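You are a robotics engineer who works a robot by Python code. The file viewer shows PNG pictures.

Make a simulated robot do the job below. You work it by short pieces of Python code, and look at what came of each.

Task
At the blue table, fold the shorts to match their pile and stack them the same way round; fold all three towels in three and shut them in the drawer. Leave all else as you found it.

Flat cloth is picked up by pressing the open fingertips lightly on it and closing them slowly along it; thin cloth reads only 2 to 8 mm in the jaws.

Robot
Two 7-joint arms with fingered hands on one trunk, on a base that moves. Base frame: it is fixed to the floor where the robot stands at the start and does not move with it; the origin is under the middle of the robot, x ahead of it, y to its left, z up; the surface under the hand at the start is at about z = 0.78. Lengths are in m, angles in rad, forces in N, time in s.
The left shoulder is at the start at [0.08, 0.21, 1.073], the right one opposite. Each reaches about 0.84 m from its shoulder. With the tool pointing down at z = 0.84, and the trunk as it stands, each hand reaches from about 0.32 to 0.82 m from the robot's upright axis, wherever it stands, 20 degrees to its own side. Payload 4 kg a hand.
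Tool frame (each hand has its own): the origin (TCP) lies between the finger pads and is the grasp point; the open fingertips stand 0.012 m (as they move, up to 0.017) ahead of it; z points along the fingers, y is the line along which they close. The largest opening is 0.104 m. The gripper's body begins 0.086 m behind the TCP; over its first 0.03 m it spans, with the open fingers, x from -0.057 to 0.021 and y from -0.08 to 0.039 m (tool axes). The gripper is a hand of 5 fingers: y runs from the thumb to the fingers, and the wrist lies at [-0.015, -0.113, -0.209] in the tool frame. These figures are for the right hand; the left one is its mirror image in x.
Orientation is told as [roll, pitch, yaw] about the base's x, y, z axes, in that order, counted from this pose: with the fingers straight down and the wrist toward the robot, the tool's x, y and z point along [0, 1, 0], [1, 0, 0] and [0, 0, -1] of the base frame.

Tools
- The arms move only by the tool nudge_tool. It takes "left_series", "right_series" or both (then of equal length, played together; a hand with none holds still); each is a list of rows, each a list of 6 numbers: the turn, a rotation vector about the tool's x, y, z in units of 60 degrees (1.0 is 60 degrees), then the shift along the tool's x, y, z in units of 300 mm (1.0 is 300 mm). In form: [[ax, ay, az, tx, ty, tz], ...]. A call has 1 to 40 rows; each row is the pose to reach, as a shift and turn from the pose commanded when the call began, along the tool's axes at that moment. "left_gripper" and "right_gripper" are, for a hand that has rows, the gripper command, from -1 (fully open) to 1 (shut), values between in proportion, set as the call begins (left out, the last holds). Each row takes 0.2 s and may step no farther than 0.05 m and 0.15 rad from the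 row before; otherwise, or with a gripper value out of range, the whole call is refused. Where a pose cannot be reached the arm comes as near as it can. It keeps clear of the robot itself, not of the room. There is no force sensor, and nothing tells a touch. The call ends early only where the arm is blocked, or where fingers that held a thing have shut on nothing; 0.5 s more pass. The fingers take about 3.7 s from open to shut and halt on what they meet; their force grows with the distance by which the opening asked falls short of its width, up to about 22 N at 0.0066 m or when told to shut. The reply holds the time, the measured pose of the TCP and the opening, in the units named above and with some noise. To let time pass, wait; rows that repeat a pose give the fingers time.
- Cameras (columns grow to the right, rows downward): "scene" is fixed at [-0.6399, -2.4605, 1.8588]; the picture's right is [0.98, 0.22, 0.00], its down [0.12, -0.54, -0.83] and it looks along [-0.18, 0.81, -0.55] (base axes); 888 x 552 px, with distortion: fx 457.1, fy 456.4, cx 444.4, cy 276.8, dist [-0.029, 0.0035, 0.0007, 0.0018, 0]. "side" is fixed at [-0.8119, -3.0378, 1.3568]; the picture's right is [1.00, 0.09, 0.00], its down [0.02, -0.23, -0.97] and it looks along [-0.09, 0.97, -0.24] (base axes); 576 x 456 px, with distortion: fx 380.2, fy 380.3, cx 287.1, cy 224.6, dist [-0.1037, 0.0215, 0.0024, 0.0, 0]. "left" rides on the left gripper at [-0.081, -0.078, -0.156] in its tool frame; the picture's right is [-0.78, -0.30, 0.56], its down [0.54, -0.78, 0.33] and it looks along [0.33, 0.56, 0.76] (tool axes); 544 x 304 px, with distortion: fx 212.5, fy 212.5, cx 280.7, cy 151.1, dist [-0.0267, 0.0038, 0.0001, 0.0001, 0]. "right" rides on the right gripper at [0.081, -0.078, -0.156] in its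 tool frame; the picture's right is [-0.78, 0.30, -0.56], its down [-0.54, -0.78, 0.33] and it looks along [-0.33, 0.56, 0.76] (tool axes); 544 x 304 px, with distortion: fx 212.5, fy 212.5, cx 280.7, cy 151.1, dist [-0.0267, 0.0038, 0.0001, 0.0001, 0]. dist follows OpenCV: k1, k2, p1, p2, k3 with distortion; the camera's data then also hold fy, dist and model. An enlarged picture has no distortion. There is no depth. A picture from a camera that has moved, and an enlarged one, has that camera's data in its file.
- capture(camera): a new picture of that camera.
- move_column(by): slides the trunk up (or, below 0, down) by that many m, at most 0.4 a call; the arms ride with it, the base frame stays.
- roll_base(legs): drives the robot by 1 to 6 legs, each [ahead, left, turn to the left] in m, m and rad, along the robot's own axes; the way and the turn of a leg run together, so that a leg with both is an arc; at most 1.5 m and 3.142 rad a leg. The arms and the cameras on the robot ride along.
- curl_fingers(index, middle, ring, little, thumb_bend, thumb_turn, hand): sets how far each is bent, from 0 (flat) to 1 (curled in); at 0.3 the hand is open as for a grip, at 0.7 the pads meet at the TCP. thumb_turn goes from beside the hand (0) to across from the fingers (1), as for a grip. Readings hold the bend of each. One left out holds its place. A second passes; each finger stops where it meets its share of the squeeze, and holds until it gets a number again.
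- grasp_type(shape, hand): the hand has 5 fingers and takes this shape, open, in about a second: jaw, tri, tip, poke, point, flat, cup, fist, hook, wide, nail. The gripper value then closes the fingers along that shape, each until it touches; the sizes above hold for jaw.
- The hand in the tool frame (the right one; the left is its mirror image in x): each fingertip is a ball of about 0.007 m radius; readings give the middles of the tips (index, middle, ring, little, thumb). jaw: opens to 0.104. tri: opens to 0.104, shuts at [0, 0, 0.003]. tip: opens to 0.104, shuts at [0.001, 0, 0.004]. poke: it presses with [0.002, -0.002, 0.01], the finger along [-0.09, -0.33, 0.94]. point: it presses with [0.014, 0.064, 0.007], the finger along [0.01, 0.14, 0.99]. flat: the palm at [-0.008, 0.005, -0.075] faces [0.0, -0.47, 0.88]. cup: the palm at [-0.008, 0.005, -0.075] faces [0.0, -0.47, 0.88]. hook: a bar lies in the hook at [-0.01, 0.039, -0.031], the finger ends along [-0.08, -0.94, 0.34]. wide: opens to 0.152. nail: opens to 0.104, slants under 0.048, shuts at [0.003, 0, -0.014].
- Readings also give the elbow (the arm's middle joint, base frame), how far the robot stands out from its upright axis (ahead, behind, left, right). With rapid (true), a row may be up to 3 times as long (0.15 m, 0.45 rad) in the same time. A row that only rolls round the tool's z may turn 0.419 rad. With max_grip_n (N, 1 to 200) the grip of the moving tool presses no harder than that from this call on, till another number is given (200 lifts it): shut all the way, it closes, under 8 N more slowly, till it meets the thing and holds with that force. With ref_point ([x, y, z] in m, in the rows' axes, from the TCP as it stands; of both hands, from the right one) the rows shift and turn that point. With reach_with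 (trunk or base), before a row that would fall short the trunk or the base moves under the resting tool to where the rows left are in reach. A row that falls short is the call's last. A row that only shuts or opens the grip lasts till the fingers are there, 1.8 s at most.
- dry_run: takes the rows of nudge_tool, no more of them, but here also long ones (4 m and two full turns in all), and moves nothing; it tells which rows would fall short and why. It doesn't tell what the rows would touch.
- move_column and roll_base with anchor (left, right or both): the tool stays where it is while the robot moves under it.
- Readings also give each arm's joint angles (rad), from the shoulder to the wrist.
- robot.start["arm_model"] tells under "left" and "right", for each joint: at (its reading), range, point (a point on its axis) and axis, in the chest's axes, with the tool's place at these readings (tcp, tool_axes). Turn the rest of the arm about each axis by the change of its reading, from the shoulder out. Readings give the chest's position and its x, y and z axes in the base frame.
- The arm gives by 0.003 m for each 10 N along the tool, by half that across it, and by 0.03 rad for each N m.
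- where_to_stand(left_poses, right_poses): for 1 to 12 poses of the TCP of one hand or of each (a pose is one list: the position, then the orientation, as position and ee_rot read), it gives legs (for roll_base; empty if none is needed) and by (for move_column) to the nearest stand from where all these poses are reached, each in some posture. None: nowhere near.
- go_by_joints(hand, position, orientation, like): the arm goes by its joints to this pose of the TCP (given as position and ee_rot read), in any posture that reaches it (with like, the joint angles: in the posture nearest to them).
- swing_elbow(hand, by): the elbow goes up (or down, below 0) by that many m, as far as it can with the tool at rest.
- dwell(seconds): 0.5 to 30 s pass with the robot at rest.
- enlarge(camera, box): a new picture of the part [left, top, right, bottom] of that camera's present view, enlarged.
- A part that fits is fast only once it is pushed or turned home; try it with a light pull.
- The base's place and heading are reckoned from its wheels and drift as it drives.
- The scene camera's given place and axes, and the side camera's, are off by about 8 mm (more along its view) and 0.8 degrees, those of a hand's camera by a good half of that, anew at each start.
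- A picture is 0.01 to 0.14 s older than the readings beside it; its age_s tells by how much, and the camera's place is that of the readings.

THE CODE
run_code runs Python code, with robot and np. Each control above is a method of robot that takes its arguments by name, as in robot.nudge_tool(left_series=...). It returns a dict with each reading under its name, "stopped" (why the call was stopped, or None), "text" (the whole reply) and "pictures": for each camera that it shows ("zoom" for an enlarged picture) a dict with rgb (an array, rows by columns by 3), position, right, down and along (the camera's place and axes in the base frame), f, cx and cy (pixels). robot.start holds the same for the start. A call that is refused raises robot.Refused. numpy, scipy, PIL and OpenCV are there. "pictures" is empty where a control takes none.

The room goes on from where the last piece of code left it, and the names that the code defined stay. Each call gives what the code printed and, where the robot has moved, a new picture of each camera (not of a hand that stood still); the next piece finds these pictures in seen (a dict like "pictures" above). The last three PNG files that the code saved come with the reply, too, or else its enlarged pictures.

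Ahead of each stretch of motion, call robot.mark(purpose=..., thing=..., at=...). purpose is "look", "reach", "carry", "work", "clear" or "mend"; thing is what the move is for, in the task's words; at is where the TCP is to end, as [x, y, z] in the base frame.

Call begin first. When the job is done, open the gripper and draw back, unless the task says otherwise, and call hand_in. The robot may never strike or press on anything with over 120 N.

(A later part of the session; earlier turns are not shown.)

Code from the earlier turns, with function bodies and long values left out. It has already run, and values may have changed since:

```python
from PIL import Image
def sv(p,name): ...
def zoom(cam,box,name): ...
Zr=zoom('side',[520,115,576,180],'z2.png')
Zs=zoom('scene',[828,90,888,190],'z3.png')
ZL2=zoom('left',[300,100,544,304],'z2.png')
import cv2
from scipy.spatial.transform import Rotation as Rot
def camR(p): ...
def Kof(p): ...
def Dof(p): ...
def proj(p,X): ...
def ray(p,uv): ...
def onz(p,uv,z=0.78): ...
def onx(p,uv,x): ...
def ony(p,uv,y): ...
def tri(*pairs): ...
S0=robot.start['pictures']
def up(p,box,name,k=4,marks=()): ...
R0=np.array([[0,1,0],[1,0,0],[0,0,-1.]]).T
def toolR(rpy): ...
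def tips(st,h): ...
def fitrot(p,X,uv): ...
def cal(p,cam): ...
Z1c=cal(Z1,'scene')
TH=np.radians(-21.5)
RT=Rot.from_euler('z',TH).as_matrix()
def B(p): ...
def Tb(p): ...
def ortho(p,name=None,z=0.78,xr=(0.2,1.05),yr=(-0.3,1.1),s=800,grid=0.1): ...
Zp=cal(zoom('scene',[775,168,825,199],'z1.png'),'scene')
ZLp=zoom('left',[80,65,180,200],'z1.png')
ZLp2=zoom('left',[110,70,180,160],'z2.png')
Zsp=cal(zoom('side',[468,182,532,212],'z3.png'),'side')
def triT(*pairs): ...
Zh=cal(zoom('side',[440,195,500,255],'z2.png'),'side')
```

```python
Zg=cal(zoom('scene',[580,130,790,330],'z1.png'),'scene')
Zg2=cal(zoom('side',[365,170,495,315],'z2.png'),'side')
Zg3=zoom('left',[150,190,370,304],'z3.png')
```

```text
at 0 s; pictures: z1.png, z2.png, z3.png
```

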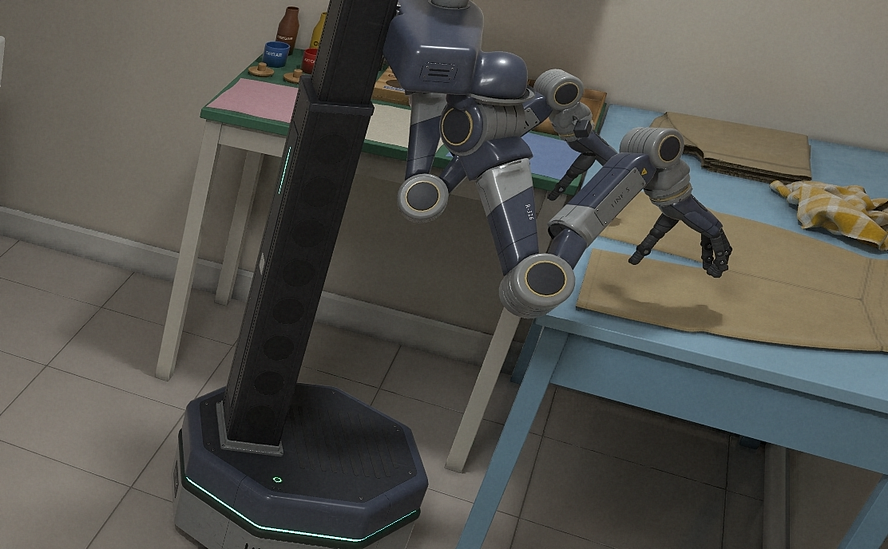

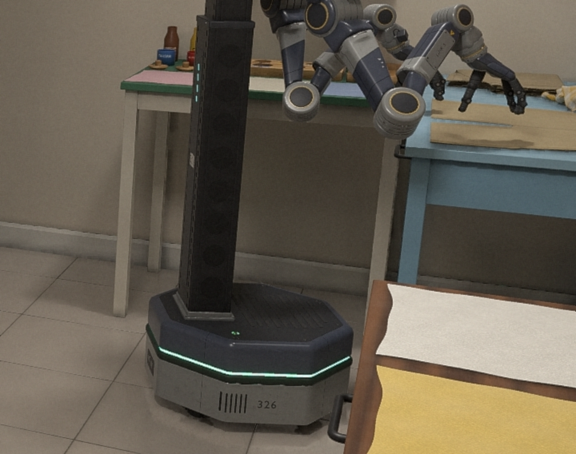

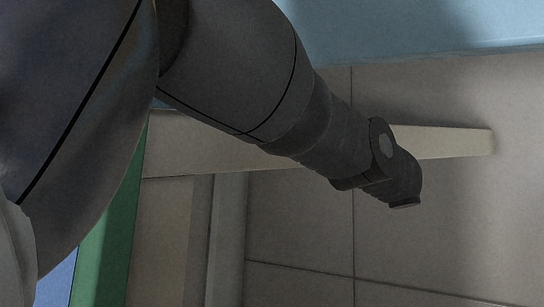

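```python
print('green leg front-right foot',Tb(onz(Zg,(455,470),0)).round(3), Tb(onz(Zg3,(495,142),0)).round(3))
print('green leg front-left foot',Tb(onz(Zg,(164,378),0)).round(3),Tb(onz(Zg2,(120,315),0)).round(3))
print('green top front-left corner',triT((Zg,(202,109)),(Zg2,(121,82))))
for z in(0.76,0.78,0.80): print(z,'green edge', Tb(onz(Zg,(575,186),z)).round(3), Tb(onz(Zg3,(110,220),z)).round(3),Tb(onz(Zg,(607,95),z)).round(3))
print('base corners', [Tb(onz(Zg,q,0.28)).round(3) for q in [(410,428),(420,483)]])
S0c={k:cal(v,k) for k,v in S0.items()}
print('blue legs', Tb(onz(S0c['scene'],(684,362),0)).round(3), Tb(onz(S0c['scene'],(792,402),0)).round(3))
Zr=cal(Zr,'side') if 'done' not in Zr else Zr; Zr['done']=1
Zs=cal(Zs,'scene') if 'done' not in Zs else Zs; Zs['done']=1
print('green corner L',triT((Zr,(212,338)),(Zs,(741,325))))
print('green corner R',triT((Zr,(256,353)),(Zs,(786,411))))
print('red corner L',triT((Zr,(270,348)),(Zs,(804,423))))
def onu(p,uv,u):
    d=Tb(ray(p,uv)); o=Tb(p['position']); return (o+d*(u-o[0])/d[0]).round(3)
def onv(p,uv,v):
    d=Tb(ray(p,uv)); o=Tb(p['position']); return (o+d*(v-o[1])/d[1]).round(3)
print('mount', onu(Zr,(522,110),0.965), onu(Zr,(344,100),0.965))
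print('handle',triT((Zh,(249,188)),(ZL2,(520,178))), triT((Zh,(252,165)),(ZL2,(280,187))))
print(Tb(S0c['side']['position']),Tb(S0c['scene']['position']))
```

```text
green leg front-right foot [0.303 0.456 0.   ] [0.3   0.443 0.   ]
green leg front-left foot [-0.449  0.464  0.   ] [-0.441  0.451  0.   ]
green top front-left corner (array([-0.49 ,  0.482,  0.764]), array([0.0016, 0.0016]))
0.76 green edge [0.328 0.484 0.76 ] [0.261 0.444 0.76 ] [0.327 1.162 0.76 ]
0.78 green edge [0.327 0.43  0.78 ] [0.266 0.417 0.78 ] [0.326 1.095 0.78 ]
0.8 green edge [0.327 0.375 0.8  ] [0.27  0.389 0.8  ] [0.326 1.028 0.8  ]
base corners [array([0.191, 0.119, 0.28 ]), array([ 0.252, -0.083,  0.28 ])]
blue legs [ 0.382 -0.192  0.   ] [ 0.916 -0.191 -0.   ]
green corner L (array([0.848, 0.534, 1.136]), array([0.002, 0.002]))
green corner R (array([0.856, 0.259, 1.137]), array([0.0022, 0.0022]))
red corner L (array([0.858, 0.192, 1.148]), array([0.0017, 0.0017]))
mount [ 0.965 -0.176  1.397] [0.965 0.696 1.423]
handle (array([0.323, 0.055, 0.695]), array([0.0024, 0.0024])) (array([0.321, 0.181, 0.695]), array([0.0022, 0.0022]))
[ 0.3579514  -3.12398483  1.3568    ] [ 0.30640207 -2.52381656  1.8588    ]
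at 0 s; pictures: none, as the robot has not moved
```

```python
import time
from scipy.optimize import least_squares
AM=robot.start['arm_model']
def rotm(a,t):
    a=np.asarray(a,float);a=a/np.linalg.norm(a)
    K=np.array([[0,-a[2],a[1]],[a[2],0,-a[0]],[-a[1],a[0],0]])
    return np.eye(3)+np.sin(t)*K+(1-np.cos(t))*K@K
def fk(h,q):
    m=AM[h];R=np.eye(3);t=np.zeros(3);P=[];A=[]
    for i in range(7):
        p=np.array(m['point'][i]);a=np.array(m['axis'][i])
        P.append(R@p+t);A.append(R@a)
        Ri=rotm(a,q[i]-m['at'][i]);t=t+R@(p-Ri@p);R=R@Ri
    return R@np.array(m['tcp'])+t,R@np.array(m['tool_axes']).T,np.array(P),np.array(A)
def ik(h,p,R,q0,it=60,elbow=None,we=0.0):
    q=np.array(q0,float);rg=np.array(AM[h]['range'])
    for k in range(it):
        x,Rx,P,A=fk(h,q)
        e=np.r_[p-x,0.3*Rot.from_matrix(R@Rx.T).as_rotvec()]
        J=np.vstack([np.cross(A,x-P).T,0.3*A.T])
        if np.linalg.norm(e)<3e-4: break
        free=np.ones(7,bool)
        for _ in range(3):
            Jf=J*free
            dq=Jf.T@np.linalg.solve(Jf@Jf.T+1e-4*np.eye(6),e)
            bad=((q+dq<rg[:,0]+0.03)&(dq<0))|((q+dq>rg[:,1]-0.03)&(dq>0))
            if not (bad&free).any():break
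            free&=~bad
        n=np.abs(dq).max()
        if n>0.3:dq*=0.3/n
        q=np.clip(q+dq,rg[:,0]+0.03,rg[:,1]-0.03)
    return q,np.linalg.norm(e)
def tR(yaw=0,pitch=0,roll=0):
    # degrees, table axes. yaw: direction thumb->fingers; pitch>0: fingertips swing outward (toward the fingers' side); roll>0: fingertips swing to the left
    return Rot.from_euler('ZYX',[yaw,-pitch,roll],degrees=True).as_matrix()@R0
def tochest(stand,p,R):
    u,v,hd,z=stand
    Rh=Rot.from_euler('z',hd,degrees=True).as_matrix()
    return Rh.T@(np.array(p)-[u,v,z]),Rh.T@R
def segd(a,b,c,d):
    t=np.linspace(0,1,12)[:,None]
    return np.linalg.norm((a+(b-a)*t)[:,None]-(c+(d-c)*t)[None],axis=-1).min()
def caps(h,q):
    x,R,P,A=fk(h,q);s=1 if h=='right' else -1
    f=lambda v:x+R@(np.array(v)*[s,1,1])
    return [(P[1],P[3],0.06),(P[3],P[5],0.055),(P[5],P[6],0.055),(P[6],f([-0.017,0.0,-0.085]),0.042),(f([-0.017,0.01,-0.08]),f([-0.015,0,-0.01]),0.035),(f([0.081,-0.078,-0.156]),f([0.06,-0.08,-0.16]),0.03)]
def armdist(ql,qr):
    return min(segd(a,b,c,d)-r1-r2 for a,b,r1 in caps('left',ql) for c,d,r2 in caps('right',qr))
QL=np.array(robot.start['left_joint angles']);QR=np.array(robot.start['right_joint angles'])
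QLm=np.array([-1.038,0.874,1.134,2.117,-0.648,-1.707,-0.571])
print(fk('left',QLm)[0],fk('left',QLm)[2][3],fk('right',QR)[0],armdist(QL,QR))
print(tR(0,30,0)[:,2],tR(0,0,30)[:,2])
Zsh=cal(zoom('scene',[700,185,880,290],'z1.png'),'scene')
ortho(Zsh,'o1.png',z=0.783,xr=(0.3,1.0),yr=(-0.25,0.55),s=1300,grid=0.05)
ortho(S0['right'],'o2.png',z=0.783,xr=(0.3,1.0),yr=(-0.25,0.55),s=1300,grid=0.05)
ortho(S0['left'],'o3.png',z=0.783,xr=(0.3,1.0),yr=(-0.25,0.55),s=1300,grid=0.05)
```

```text
[ 0.44898298  0.16360549 -0.21659707] [ 0.17686904  0.00814875 -0.19857796] [ 0.4488368  -0.22643786 -0.21625586] 0.11562052394760572
[ 0.5        0.        -0.8660254] [ 0.         0.5       -0.8660254]
at 0 s; pictures: o1.png, o2.png, o3.png
```

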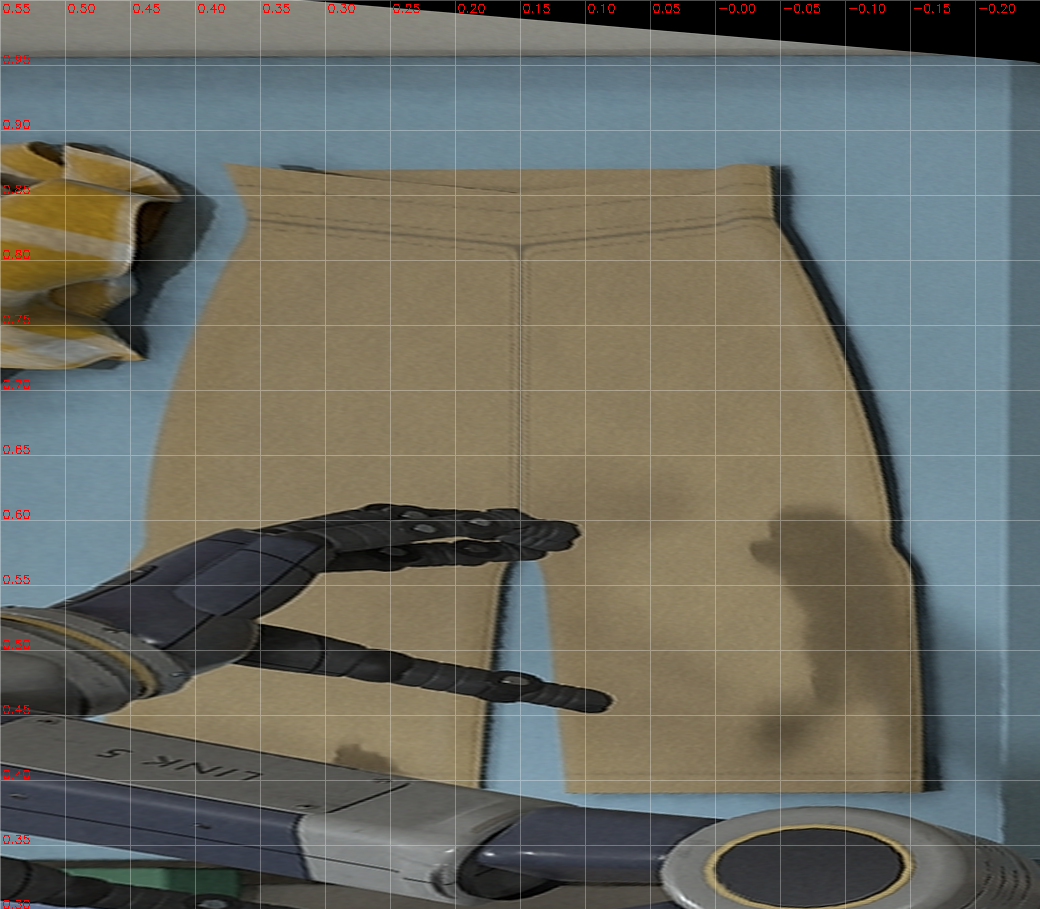

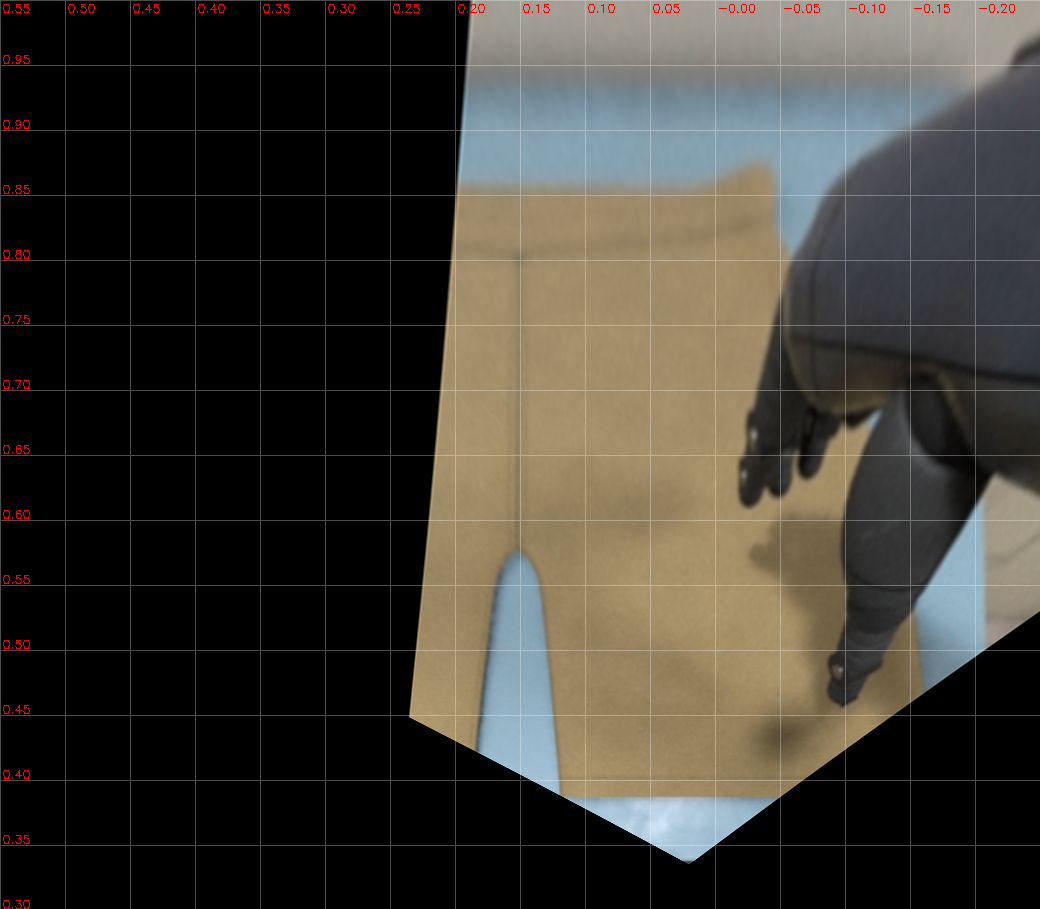

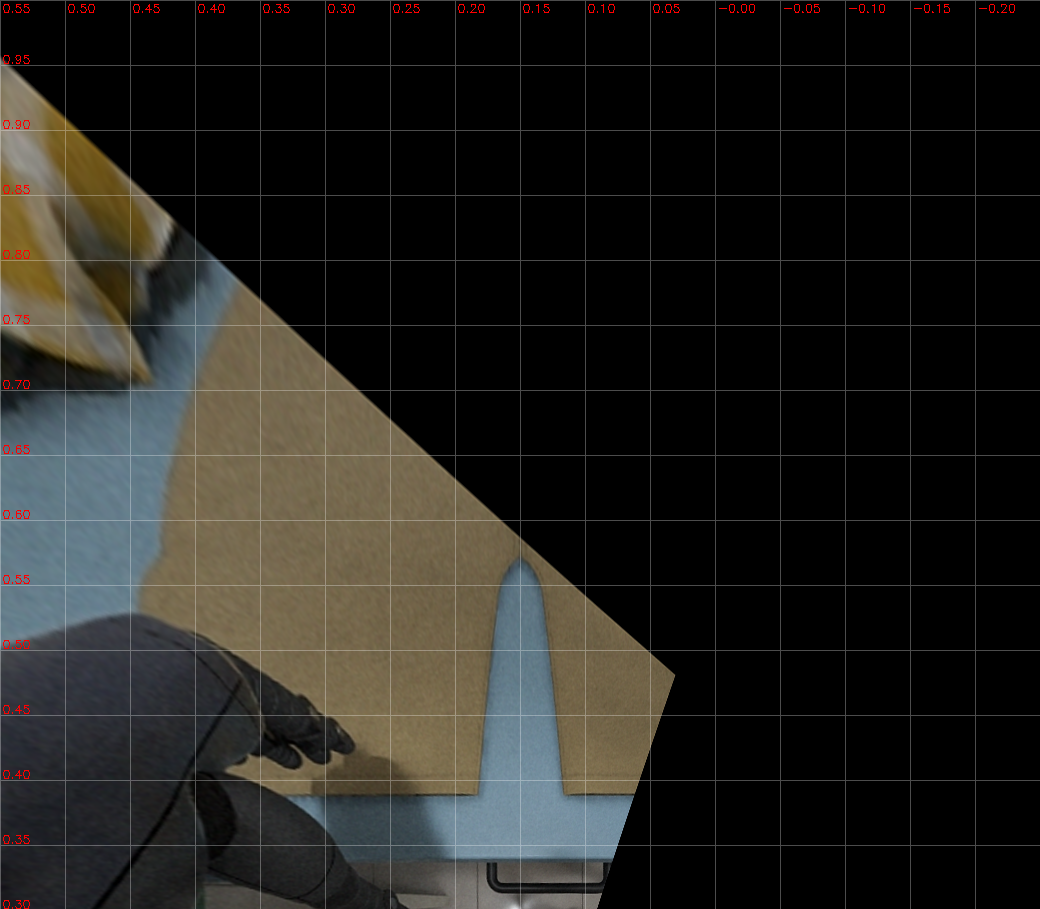

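```python
rng=np.random.default_rng(0)
def sols(h,stand,p,R,n=14,seed=None):
    pc,Rc=tochest(stand,p,R);out=[]
    seeds=[QR,QL,np.array([0.3,0.6,-0.5,1.5,0.3,-1.5,0.3]),np.array([0.9,1.2,-1.3,1.5,0.6,-1.3,0.6]),np.array([-0.3,0.8,-1.0,1.5,0.6,-1.3,0.6])]
    if seed is not None: seeds=[seed]+seeds
    for i in range(n):
        q0=seeds[i] if i<len(seeds) else seeds[2]+rng.normal(0,0.6,7)
        q,e=ik(h,pc,Rc,q0,40)
        if e<1e-3: out.append(q)
    return out
def bodyd(h,q):
    # chest box approx + other shoulder
    d=9
    for a,b,r in caps(h,q)[1:]:
        d=min(d,segd(a,b,np.array([-0.03,0.0,-0.03]),np.array([-0.03,0,0.15]))-r-0.13)
        s=1 if h=='right' else -1
        d=min(d,segd(a,b,np.array([0.078,s*0.21,0.0]),np.array([0.078,s*0.21,0.1]))-r-0.075)
    return d
def best(stand,pl,Rl,pr,Rr,zmin=0.86):
    L=[q for q in sols('left',stand,pl,Rl) if fk('left',q)[2][3][2]+stand[3]>zmin]
    R_=[q for q in sols('right',stand,pr,Rr) if fk('right',q)[2][3][2]+stand[3]>zmin]
    if not L or not R_: return (len(L),len(R_))
    b=max(((min(armdist(a,c),bodyd('left',a)),a,c) for a in L for c in R_),key=lambda t:t[0])
    return round(b[0],3),b[1].round(2),b[2].round(2)
t0=time.time()
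for stand in [(0.06,-0.1,21.5,1.17),(0.06,-0.2,21.5,1.15),(0.08,-0.05,10,1.17),(0.1,0.0,0,1.2),(0.12,0.05,0,1.25),(0.07,-0.15,35,1.15),(0.08,-0.12,0,1.15)]:
    print(stand,best(stand,(0.42,-0.14,0.795),tR(-75),(0.85,-0.025,0.795),tR(10)))
print()
for stand in [(0.12,0.1,21.5,1.17),(0.14,0.0,21.5,1.15),(0.14,0.1,0,1.15),(0.14,0.1,10,1.15)]:
    print(stand,best(stand,(0.42,0.44,0.81),tR(-60,20),(0.85,0.33,0.81),tR(10,10,-35)))
print(time.time()-t0)
```

```text
(0.06, -0.1, 21.5, 1.17) (np.float64(0.078), array([-0.23,  0.53, -0.8 ,  1.48,  0.75, -1.32, -0.62]), array([ 0.09,  1.25, -1.12,  0.18,  0.82, -0.72,  0.42]))
(0.06, -0.2, 21.5, 1.15) (12, 0)
(0.08, -0.05, 10, 1.17) (13, 0)
(0.1, 0.0, 0, 1.2) (13, 0)
(0.12, 0.05, 0, 1.25) (14, 0)
(0.07, -0.15, 35, 1.15) (np.float64(0.118), array([-0.63,  0.53, -0.31,  1.42,  0.68, -1.52, -0.88]), array([ 0.52,  1.17, -1.23,  0.67,  0.66, -0.93,  0.71]))
(0.08, -0.12, 0, 1.15) (7, 0)

(0.12, 0.1, 21.5, 1.17) (12, 0)
(0.14, 0.0, 21.5, 1.15) (6, 0)
(0.14, 0.1, 0, 1.15) (3, 0)
(0.14, 0.1, 10, 1.15) (5, 0)
2.7327282428741455
at 0 s; pictures: none, as the robot has not moved
```

```python
Zb1=cal(zoom('scene',[570,260,720,370],'z1.png'),'scene')
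Zb2=cal(zoom('side',[380,250,480,320],'z2.png'),'side')
```

```text
at 0 s; pictures: z1.png, z2.png
```

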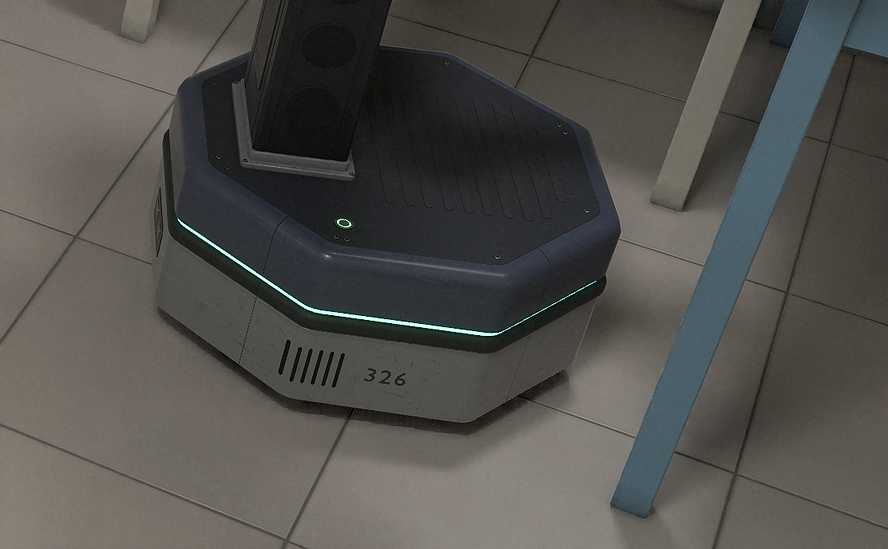

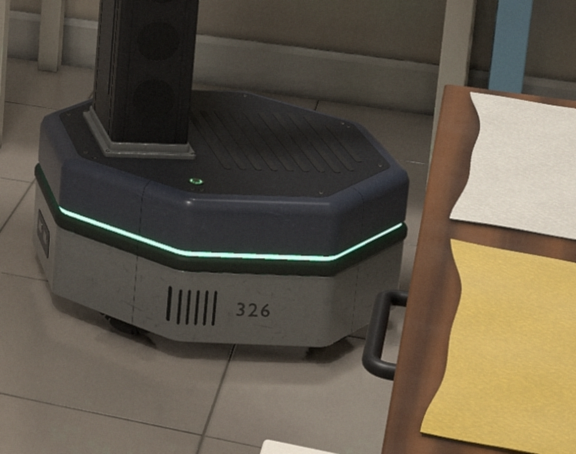

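```python
for a,b in [((179,219),(60,208)),((314,311),(188,255)),((496,335),(334,258)),((597,281),(401,224)),((354,172),(193,152)),((245,160),(104,150)),((344,223),(196,181))]:
    print(tri((Zb1,a),(Zb2,b)))
print('blue leg',[Tb(onz(Zb1,q,0)).round(3) for q in [(611,505),(647,517),(656,490)]])
print('green leg',[Tb(onz(Zb1,q,0)).round(3) for q in [(651,201),(680,210),(688,192)]])
print('col',onz(Zb1,(233,84),0.27))
```

```text
(array([-0.2417, -0.0875,  0.1597]), array([0.0014, 0.0014]))
(array([-0.0906, -0.23  ,  0.1535]), array([0.0042, 0.0042]))
(array([ 0.1075, -0.2382,  0.1601]), array([0.0032, 0.0032]))
(array([ 0.2395, -0.1096,  0.1619]), array([0.0029, 0.0029]))
(array([-0.0514, -0.0675,  0.2472]), array([0.0017, 0.0017]))
(array([-0.1789, -0.0678,  0.2459]), array([0.0005, 0.0005]))
(array([-0.0704, -0.1673,  0.2407]), array([0.0027, 0.0027]))
blue leg [array([ 0.355, -0.203,  0.   ]), array([ 0.394, -0.201, -0.   ]), array([ 0.394, -0.148,  0.   ])]
green leg [array([0.28 , 0.451, 0.   ]), array([0.317, 0.451, 0.   ]), array([0.319, 0.502, 0.   ])]
col [-0.18980356  0.06351427  0.27      ]
at 0 s; pictures: none, as the robot has not moved
```

```python
from scipy.spatial.transform import Slerp
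from scipy.interpolate import PchipInterpolator
ST=dict(robot.start)
CMD={}
OFF=np.zeros(3)   # table point = Tb(base point)+OFF  (odometry correction)
def meas(h,st=None):
    st=st or ST
    return Tb(st[h+'_position']),RT.T@toolR(st[h+'_ee_rot'])
def sync(hs=('left','right')):
    for h in hs: CMD[h]=meas(h)
sync()
def ypr(R):
    e=Rot.from_matrix(R@R0.T).as_euler('ZYX',degrees=True); return np.array([e[0],-e[1],e[2]]).round(1)
def stand():
    x,y,hd=ST['robot x, y, heading']; p=Tb([x,y,0]); return (round(p[0],4),round(p[1],4),round(np.degrees(hd-TH),2),ST['chest position'][2])
def show(hs=('left','right')):
    for h in hs:
        p,R=meas(h)
        print(h,p.round(4),ypr(R),'err',((p-CMD[h][0])*1000).round(1),'open',ST[h+'_opening'],'elbow',Tb(ST[h+'_elbow']).round(3),'q',np.round(ST[h+'_joint angles'],2))
    print('stand',np.round(stand(),3),'t',ST['time_s'],'stopped',ST.get('stopped'))
PICS={}
def upd(r):
    global ST
    ST=dict(ST); ST.update({k:v for k,v in r.items() if k!='pictures'})
    for k,v in (r.get('pictures') or {}).items(): PICS[k]=cal(v,k)
    if r.get('stopped'): print('STOPPED:',r['stopped'])
    return r
def G(o): return float(np.clip(1-2*o/0.104,-1,1))
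def dense(p0,R0_,wps,n=200):
    P=np.array([p0]+[np.array(w[0],float) for w in wps]); Rs=[R0_]
    for w in wps: Rs.append(Rs[-1] if len(w)<2 or w[1] is None else w[1])
    return P,Rot.from_matrix(np.array(Rs))
def plan(paths,v=0.2,w=0.6,smooth=True,ease=True,start=None,nmin=1):
    # paths: {hand:[(pos,R),...]} with equal numbers of waypoints; returns {hand:[(p,R) per row]}
    start=start or CMD
    D={h:dense(*start[h],wp) for h,wp in paths.items()}
    K=len(next(iter(paths.values())))
    dur=np.full(K,1e-3)
    for h,(P,Rs) in D.items():
        assert len(P)==K+1
        dur=np.maximum(dur,np.linalg.norm(np.diff(P,axis=0),axis=1)/v)
        dur=np.maximum(dur,(Rs[:-1].inv()*Rs[1:]).magnitude()/w)
    tk=np.r_[0,np.cumsum(dur)]
    n=max(nmin,int(np.ceil(tk[-1]/0.2))+(1 if ease else 0))
    while True:
        s=np.arange(1,n+1)/n
        if ease and n>3:
            wgt=np.ones(n);wgt[0]=wgt[-1]=0.5;s=np.cumsum(wgt)/wgt.sum()
        t=np.clip(s*tk[-1],0,tk[-1]);out={};ok=True
        for h,(P,Rs) in D.items():
            pp=PchipInterpolator(tk,P)(t) if smooth and K>1 else np.stack([np.interp(t,tk,P[:,i]) for i in range(3)],1)
            rr=Slerp(tk,Rs)(t)
            allp=np.vstack([P[0],pp]);allr=Rot.concatenate([Rs[0],rr])
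            if np.linalg.norm(np.diff(allp,axis=0),axis=1).max()>0.049 or (allr[:-1].inv()*allr[1:]).magnitude().max()>0.147: ok=False
            out[h]=list(zip(pp,rr.as_matrix()))
        if ok: return out
        n+=1
def torows(h,poses,start=None):
    p0,Rc=(start or CMD)[h]
    return [list(map(float,np.r_[Rot.from_matrix(Rc.T@R).as_rotvec()/np.radians(60),Rc.T@(p-p0)/0.3])) for p,R in poses]
def play(pl,grip=None,**kw):
    n=len(next(iter(pl.values())))
    for i in range(0,n,40):
        a={h+'_series':torows(h,ps[i:i+40]) for h,ps in pl.items()}
        if grip and i==0: a.update({h+'_gripper':g for h,g in grip.items()})
        r=upd(robot.nudge_tool(**a,**kw))
        if r.get('stopped'):
            sync(list(pl)); print(r['text']); return r
        for h,ps in pl.items(): CMD[h]=ps[i:i+40][-1]
    return r
def dry(pl):
    n=len(next(iter(pl.values())))
    idx=list(range(n)) if n<=40 else sorted(set(np.linspace(0,n-1,40).round().astype(int)))
    r=robot.dry_run(**{h+'_series':torows(h,[ps[i] for i in idx]) for h,ps in pl.items()})
    return r['text']
def mark(purpose,thing,at): robot.mark(purpose=purpose,thing=thing,at=[round(float(x),3) for x in B(at)])
def legs_to(targets):
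    u,v,hd,_=stand();legs=[]
    for (U,V,H) in targets:
        ph=np.radians(H-hd);d=Rot.from_euler('z',-np.radians(hd)-ph/2).as_matrix()[:2,:2]@np.array([U-u,V-v])
        if abs(ph)>1e-6:d*=(ph/2)/np.sin(ph/2)
        legs.append([float(d[0]),float(d[1]),float(ph)]);u,v,hd=U,V,H
    return legs
def drive(targets,**kw):
    r=upd(robot.roll_base(legs=legs_to(targets),**kw));sync();return r
def column(by,**kw):
    r=upd(robot.move_column(by=by,**kw));sync();return r
def simpath(items,ql,qr):
    for stand_,pl,Rl,pr,Rr in items:
        ql,el=ik('left',*tochest(stand_,pl,Rl),ql);qr,er=ik('right',*tochest(stand_,pr,Rr),qr)
        print(np.round(pl,2),np.round(pr,2),'err %.3f %.3f'%(el,er),'arm %.3f body %.3f'%(armdist(ql,qr),bodyd('left',ql)),'elz %.2f %.2f'%(fk('left',ql)[2][3][2]+stand_[3],fk('right',qr)[2][3][2]+stand_[3]),ql.round(1),qr.round(1))
A_=(0.09,-0.08,32,1.15);E_=(0.14,0.12,32,1.15)
b=best(A_,(0.425,-0.145,0.795),tR(-75),(0.85,-0.025,0.795),tR(15));print(b)
simpath([(A_,(0.425,-0.145,0.795),tR(-75),(0.85,-0.025,0.795),tR(15)),
(A_,(0.415,-0.08,0.88),tR(-75),(0.84,0.0,0.86),tR(15)),
(A_,(0.40,0.03,0.97),tR(-70),(0.825,0.04,0.90),tR(15)),
(E_,(0.45,0.23,0.97),tR(-70),(0.875,0.24,0.90),tR(15)),
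(E_,(0.43,0.35,0.89),tR(-65,10),(0.86,0.29,0.86),tR(20,5,-10)),
(E_,(0.425,0.447,0.81),tR(-60,25),(0.85,0.327,0.81),tR(25,10,-20))],b[1],b[2])
```

```text
(np.float64(0.098), array([-0.94,  0.51, -0.08,  1.42,  0.51, -1.48, -0.77]), array([ 0.71,  1.1 , -1.25,  0.92,  0.69, -0.95,  0.55]))
[ 0.42 -0.14  0.8 ] [ 0.85 -0.02  0.8 ] err 0.000 0.000 arm 0.098 body 0.123 elz 0.88 1.01 [-0.9  0.5 -0.1  1.4  0.5 -1.5 -0.8] [ 0.7  1.1 -1.2  0.9  0.7 -0.9  0.5]
[ 0.42 -0.08  0.88] [0.84 0.   0.86] err 0.000 0.000 arm 0.105 body 0.115 elz 0.89 1.03 [-0.8  0.6 -0.   1.7  0.6 -1.8 -0.8] [ 0.7  1.2 -1.2  1.   0.7 -1.1  0.6]
[0.4  0.03 0.97] [0.82 0.04 0.9 ] err 0.000 0.000 arm 0.168 body 0.129 elz 0.93 1.05 [-0.2  0.8 -0.5  1.8  1.1 -2.  -0.5] [ 0.6  1.3 -1.2  1.   0.7 -1.2  0.7]
[0.45 0.23 0.97] [0.88 0.24 0.9 ] err 0.000 0.000 arm 0.168 body 0.129 elz 0.93 1.05 [-0.2  0.8 -0.5  1.8  1.1 -2.  -0.5] [ 0.6  1.3 -1.2  1.   0.7 -1.2  0.7]
[0.43 0.35 0.89] [0.86 0.29 0.86] err 0.000 0.000 arm 0.221 body 0.215 elz 0.87 1.05 [ 0.2  0.5 -0.4  1.8  1.1 -1.9 -1. ] [ 0.5  1.2 -1.3  1.   0.5 -1.2  0.8]
[0.42 0.45 0.81] [0.85 0.33 0.81] err 0.000 0.000 arm 0.224 body 0.222 elz 0.86 1.03 [ 0.5  0.4 -0.2  1.4  1.2 -1.9 -1.5] [ 0.3  1.2 -1.5  0.9  0.3 -1.1  0.9]
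at 0 s; pictures: none, as the robot has not moved
```

```python
mark('reach','shorts',(0.425,-0.145,0.795))
column(0.08)
r=drive([(0.085,-0.07,32)])
print(r['text'])
show()
```

```text
time_s: 3.3
left_position: [0.4392, 0.0845, 0.9052]
left_ee_rot: [0.002, 0.002, 0.185]
left_opening: 0.1037
left_shape: jaw
left_bend: [0.3, 0.3, 0.3, 0.3, 0.3, 0.97]
left_fingertips: [[-0.0062, 0.058, 0.0034], [0.0108, 0.0589, 0.0039], [0.0278, 0.0604, 0.0002], [0.0434, 0.057, -0.0188], [-0.0005, -0.0588, 0.0017]]
left_joint angles: [-1.293, 0.567, 1.059, 2.182, -0.574, -1.712, -0.171]
left_elbow: [0.143, -0.017, 0.895]
right_position: [0.5366, -0.2344, 0.934]
right_ee_rot: [0.002, 0.002, 0.185]
right_opening: 0.1037
right_shape: jaw
right_bend: [0.3, 0.3, 0.3, 0.3, 0.3, 0.97]
right_fingertips: [[0.0056, 0.0573, 0.0032], [-0.0107, 0.0592, 0.004], [-0.0277, 0.0589, -0.0003], [-0.0433, 0.0566, -0.0186], [-0.0003, -0.0597, 0.0014]]
right_joint angles: [1.038, 0.873, -1.133, 2.117, 0.646, -1.709, 0.571]
right_elbow: [0.301, -0.466, 0.954]
trunk travel left (down, up): [-0.528, 0.312]
robot x, y, heading: [0.0519, -0.0941, 0.19]
stands out: [0.53, 0.27, 0.29, 0.49]
chest position: [0.0522, -0.0937, 1.1528]
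chest axes: [[0.9828, 0.1846, -0.0018], [-0.1846, 0.9828, 0.0008], [0.0019, -0.0004, 1.0]]
left [0.3777 0.2396 0.9052] [32.1 -0.1  0.1] err [0. 0. 0.] open 0.1037 elbow [0.139 0.037 0.895] q [-1.29  0.57  1.06  2.18 -0.57 -1.71 -0.17]
right [ 0.5852 -0.0214  0.934 ] [32.1 -0.1  0.1] err [0. 0. 0.] open 0.1037 elbow [ 0.451 -0.323  0.954] q [ 1.04  0.87 -1.13  2.12  0.65 -1.71  0.57]
stand [ 0.083 -0.068 32.39   1.153] t 3.3 stopped None
at 3 s; pictures: scene, right, left, side
```

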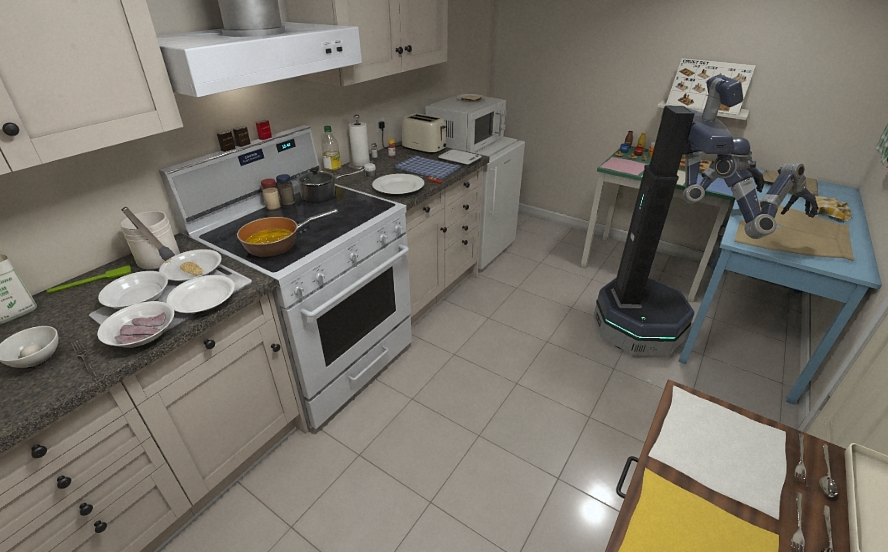

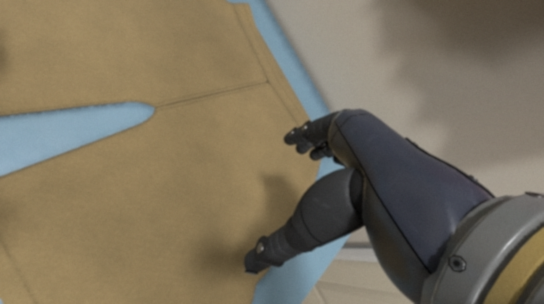

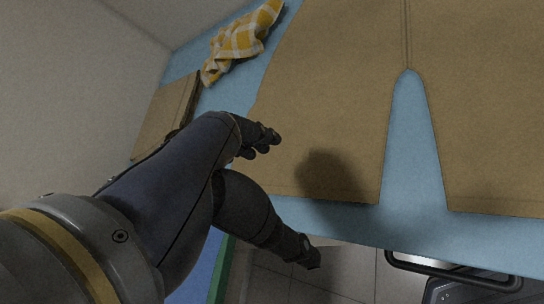

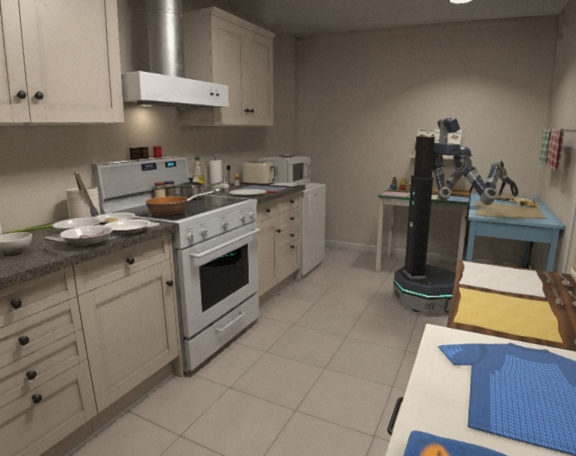

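```python
S1=dict(seen)
ortho(seen['right'],'o2.png',z=0.783,xr=(0.3,1.0),yr=(-0.25,0.55),s=1100,grid=0.05)
ortho(seen['left'],'o3.png',z=0.783,xr=(0.3,1.0),yr=(-0.25,0.55),s=1100,grid=0.05)
pl=plan({'left':[((0.41,0.10,0.89),tR(-20)),((0.425,-0.145,0.83),tR(-75))],'right':[((0.76,-0.022,0.90),tR(22)),((0.85,-0.025,0.83),tR(12))]},v=0.2,w=0.7)
print(len(pl['left']));print(dry(pl))
```

```text
15
every row is in reach
left fingertips at the last pose, as now bent (base frame): [[0.329, -0.347, 0.828], [0.346, -0.35, 0.827], [0.363, -0.353, 0.831], [0.378, -0.352, 0.85], [0.348, -0.232, 0.829]]
right fingertips at the last pose, as now bent (base frame): [[0.839, -0.338, 0.828], [0.837, -0.355, 0.827], [0.835, -0.372, 0.831], [0.83, -0.386, 0.85], [0.723, -0.325, 0.829]]
at 3 s; pictures: scene, side, o2.png, o3.png
```

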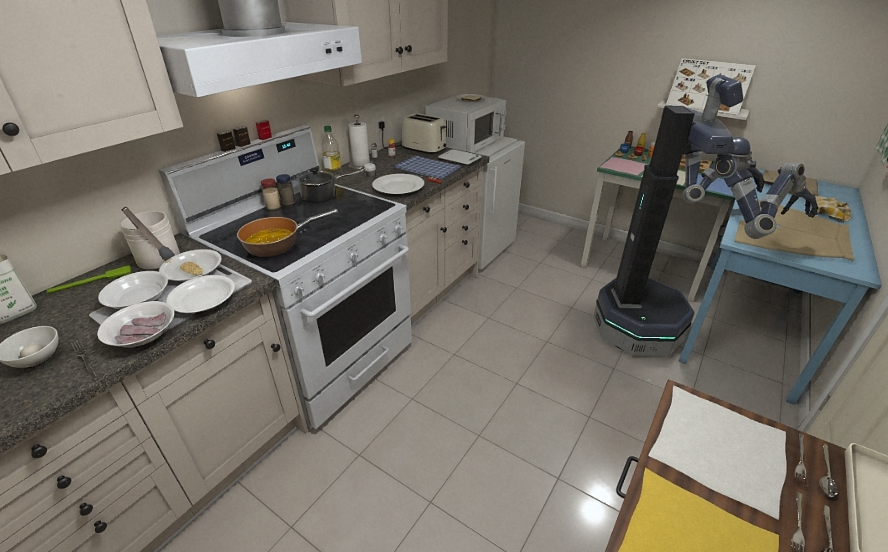

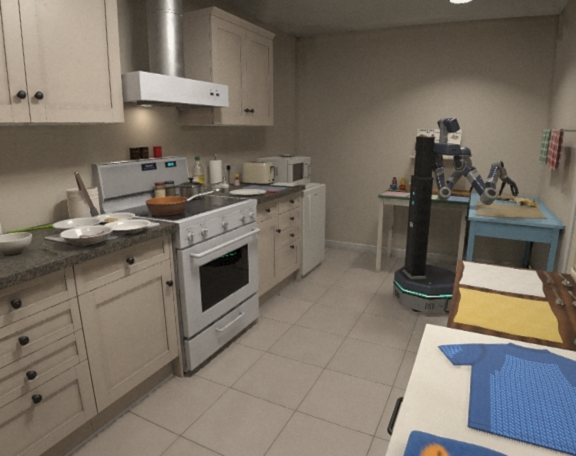

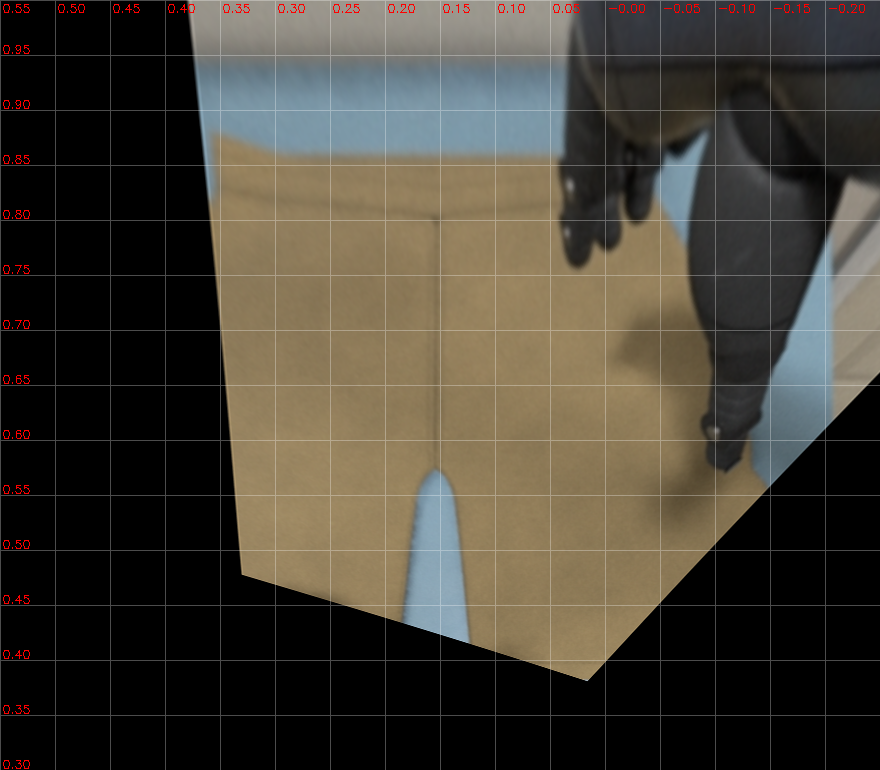

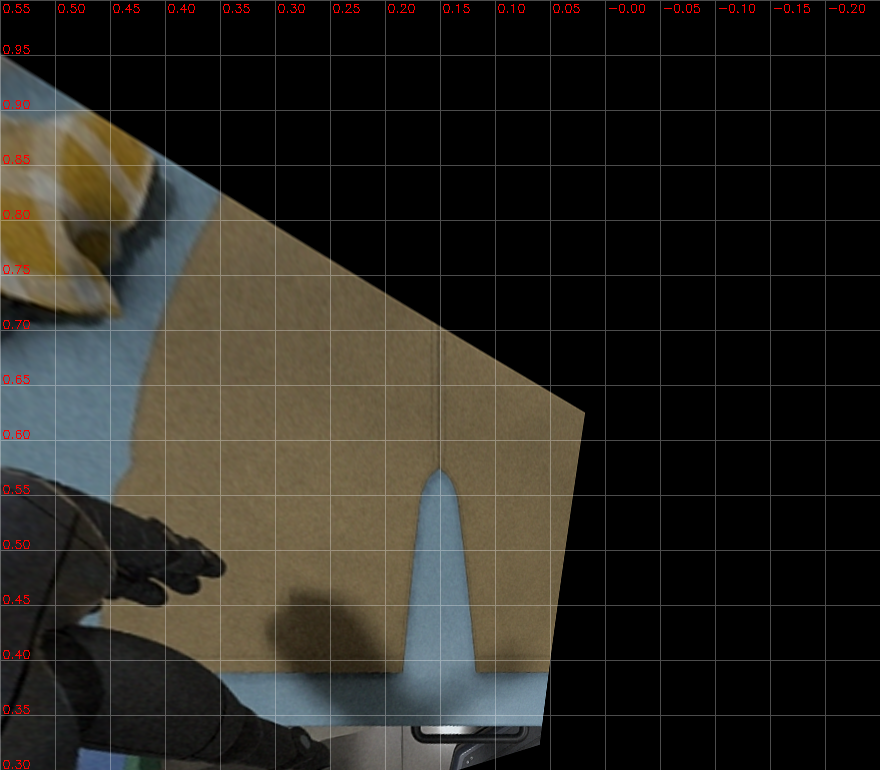

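```python
mark('reach','shorts',(0.425,-0.145,0.797))
r=play(pl,grip={'left':G(0.055),'right':G(0.055)})
show()
print(ST['left_fingertips'],ST['right_fingertips'],ST['left_bend'])
def look(cam,box=None,name='z1.png'):
    if box is None:
        p=cal(robot.capture(camera=cam)['pictures'][cam],cam)
    else: p=cal(robot.enlarge(camera=cam,box=[int(x) for x in box])['pictures']['zoom'],cam)
    if name: sv(p,name)
    return p
def lookat(cam,pt,half=0.15,name='z1.png'):
    p=cal(robot.capture(camera=cam)['pictures'][cam],cam)
    H,W=p['rgb'].shape[:2]
    c=proj(p,B(pt));d=np.dot(B(pt)-p['position'],p['along']);hw=max(half*p['f']/d,W/14);hh=hw*H/W
    hw=min(hw,W/2);hh=min(hh,H/2)
    cx=np.clip(c[0],hw,W-hw);cy=np.clip(c[1],hh,H-hh)
    return look(cam,[cx-hw,cy-hh,cx+hw,cy+hh],name)
Zx=lookat('scene',(0.62,0.05,0.85),0.42)
ortho(look('right',name=None),'o2.png',z=0.785,xr=(0.7,1.0),yr=(-0.15,0.2),s=2000,grid=0.025)
ortho(look('left',name=None),'o3.png',z=0.785,xr=(0.3,0.6),yr=(-0.25,0.1),s=2000,grid=0.025);
```

```text
left [ 0.4246 -0.1448  0.8302] [-74.9  -0.1  -0.1] err [-0.4  0.2  0.2] open 0.0538 elbow [ 0.136 -0.001  0.914] q [-1.48  0.7   0.72  1.42  0.11 -1.64 -1.03]
right [ 0.8491 -0.0252  0.8304] [12.1 -0.3 -0.3] err [-0.9 -0.2  0.4] open 0.0547 elbow [ 0.511 -0.252  0.994] q [ 0.69  1.05 -0.99  0.97  0.53 -1.11  0.48]
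stand [ 0.083 -0.068 32.39   1.153] t 7.5 stopped None
[[-0.0055, 0.0341, 0.0046], [0.011, 0.0352, 0.0044], [0.0268, 0.0354, 0.0001], [0.0432, 0.037, -0.0134], [-0.0009, -0.0345, 0.0029]] [[0.0054, 0.035, 0.0036], [-0.0112, 0.0351, 0.0036], [-0.0279, 0.0342, -0.0001], [-0.0425, 0.0375, -0.0118], [-0.0007, -0.0363, 0.0033]] [0.49, 0.49, 0.49, 0.49, 0.5, 1.0]
at 8 s; pictures: scene, right, left, side, z1.png, o2.png, o3.png
```

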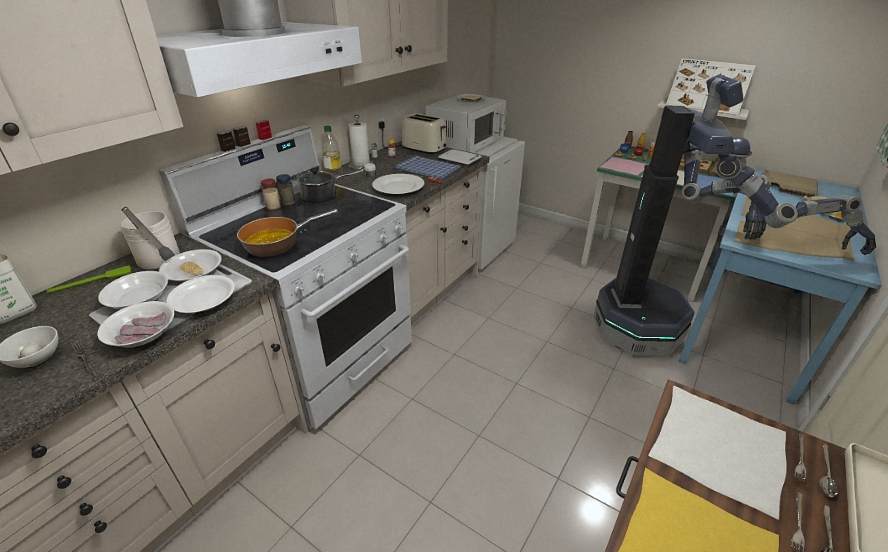

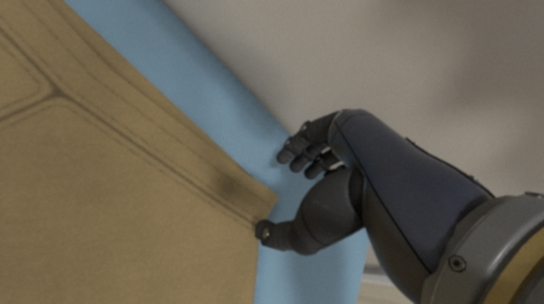

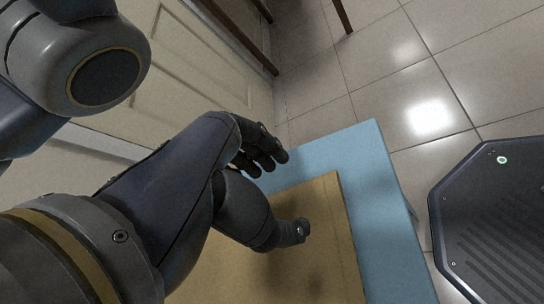

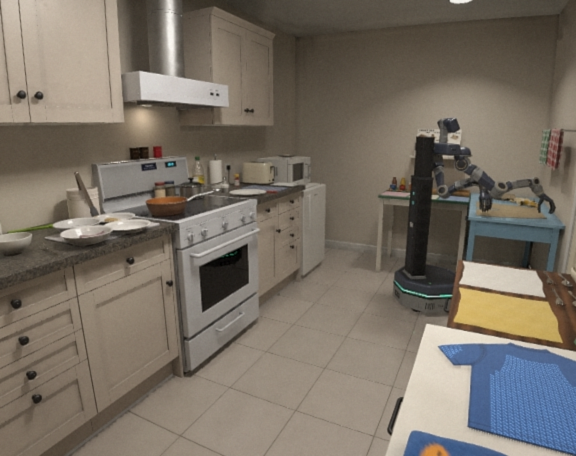

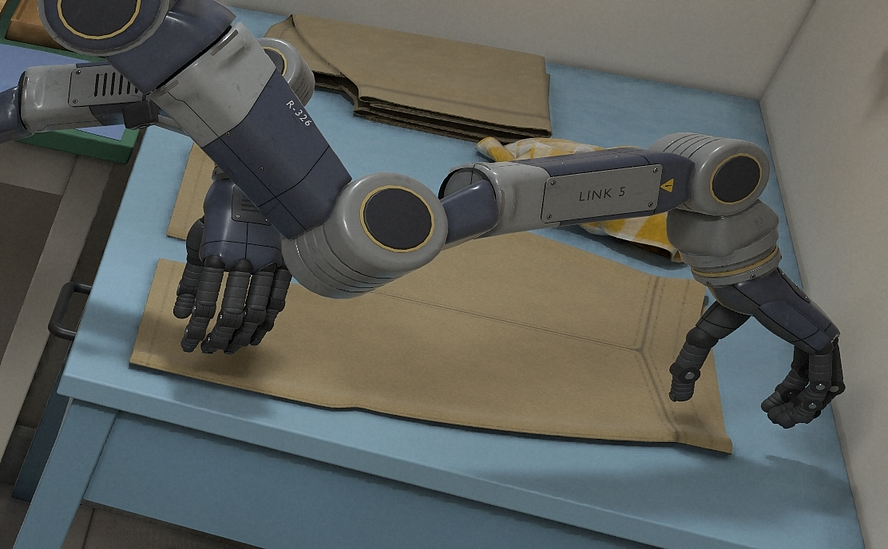

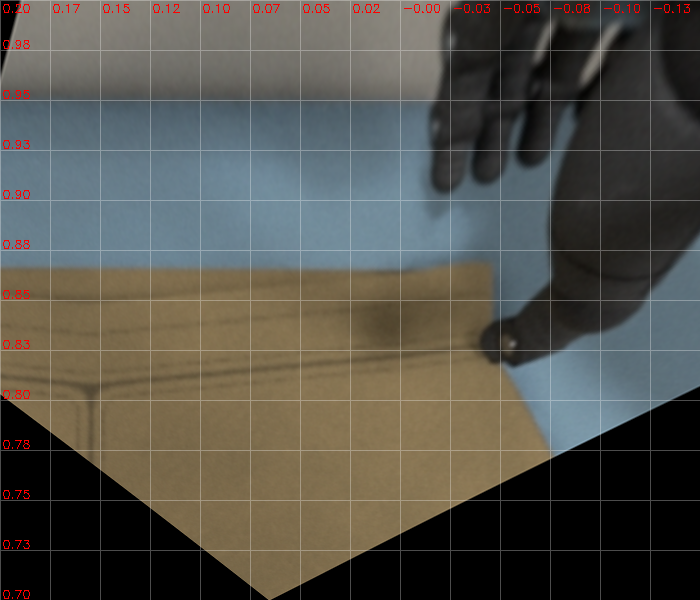

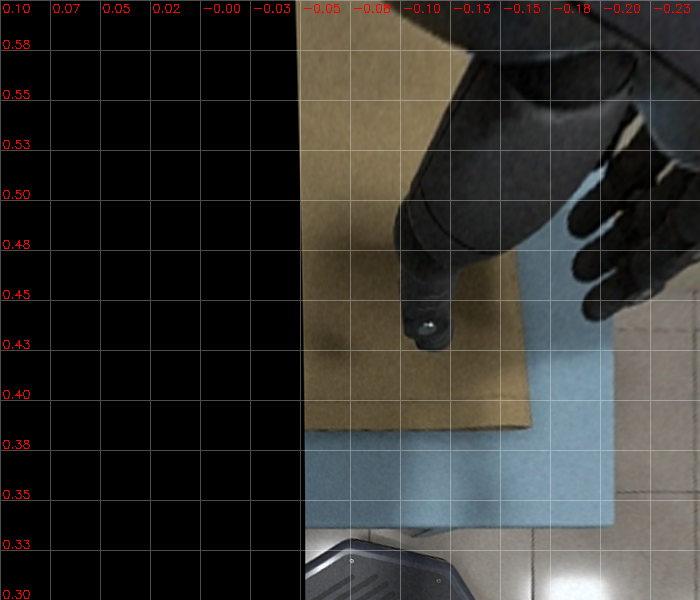

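```python
def goto(d,v=0.15,w=0.6,grip=None,nmin=1,**kw):
    return play(plan({h:[t if isinstance(t,tuple) and len(t)==2 else (t,None)] for h,t in d.items()},v=v,w=w,nmin=nmin),grip=grip,**kw)
def tipz(h):
    return np.round(Tb(tips(ST,h))[:,2]-0.007,4)
for z in (0.796,0.792,0.789):
    goto({'left':np.array([0.425,-0.145,z]),'right':np.array([0.85,-0.023,z])},v=0.06)
    for h in('left','right'):
        p,R=meas(h);print(z,h,((p-CMD[h][0])*1000).round(1),ypr(R),tipz(h),ST[h+'_opening'])
    if min(meas(h)[0][2]-z for h in('left','right'))>0.0015:break
```

```text
0.796 left [-0.8 -0.   0.6] [-74.9  -0.1  -0.1] [0.7849 0.7851 0.7894 0.8028 0.7868] 0.0538
0.796 right [-1.1  0.   1.6] [12.1  0.1  0. ] [0.7871 0.7871 0.7908 0.8025 0.7872] 0.0547
0.792 left [-1.1  0.1  1.3] [-74.9  -0.1  -0.1] [0.7816 0.7818 0.7861 0.7995 0.7835] 0.0538
0.792 right [-1.1  0.2  1.7] [12.1  0.1  0. ] [0.7832 0.7832 0.7869 0.7986 0.7833] 0.0549
0.789 left [-1.  -0.5  3.6] [-74.9  -0.2   0. ] [0.7809 0.7811 0.7854 0.7989 0.7828] 0.0553
0.789 right [-1.3  0.4  4.2] [12.1 -0.   0. ] [0.7826 0.7826 0.7863 0.798  0.7829] 0.0549
at 10 s; pictures: scene, right, left, side
```

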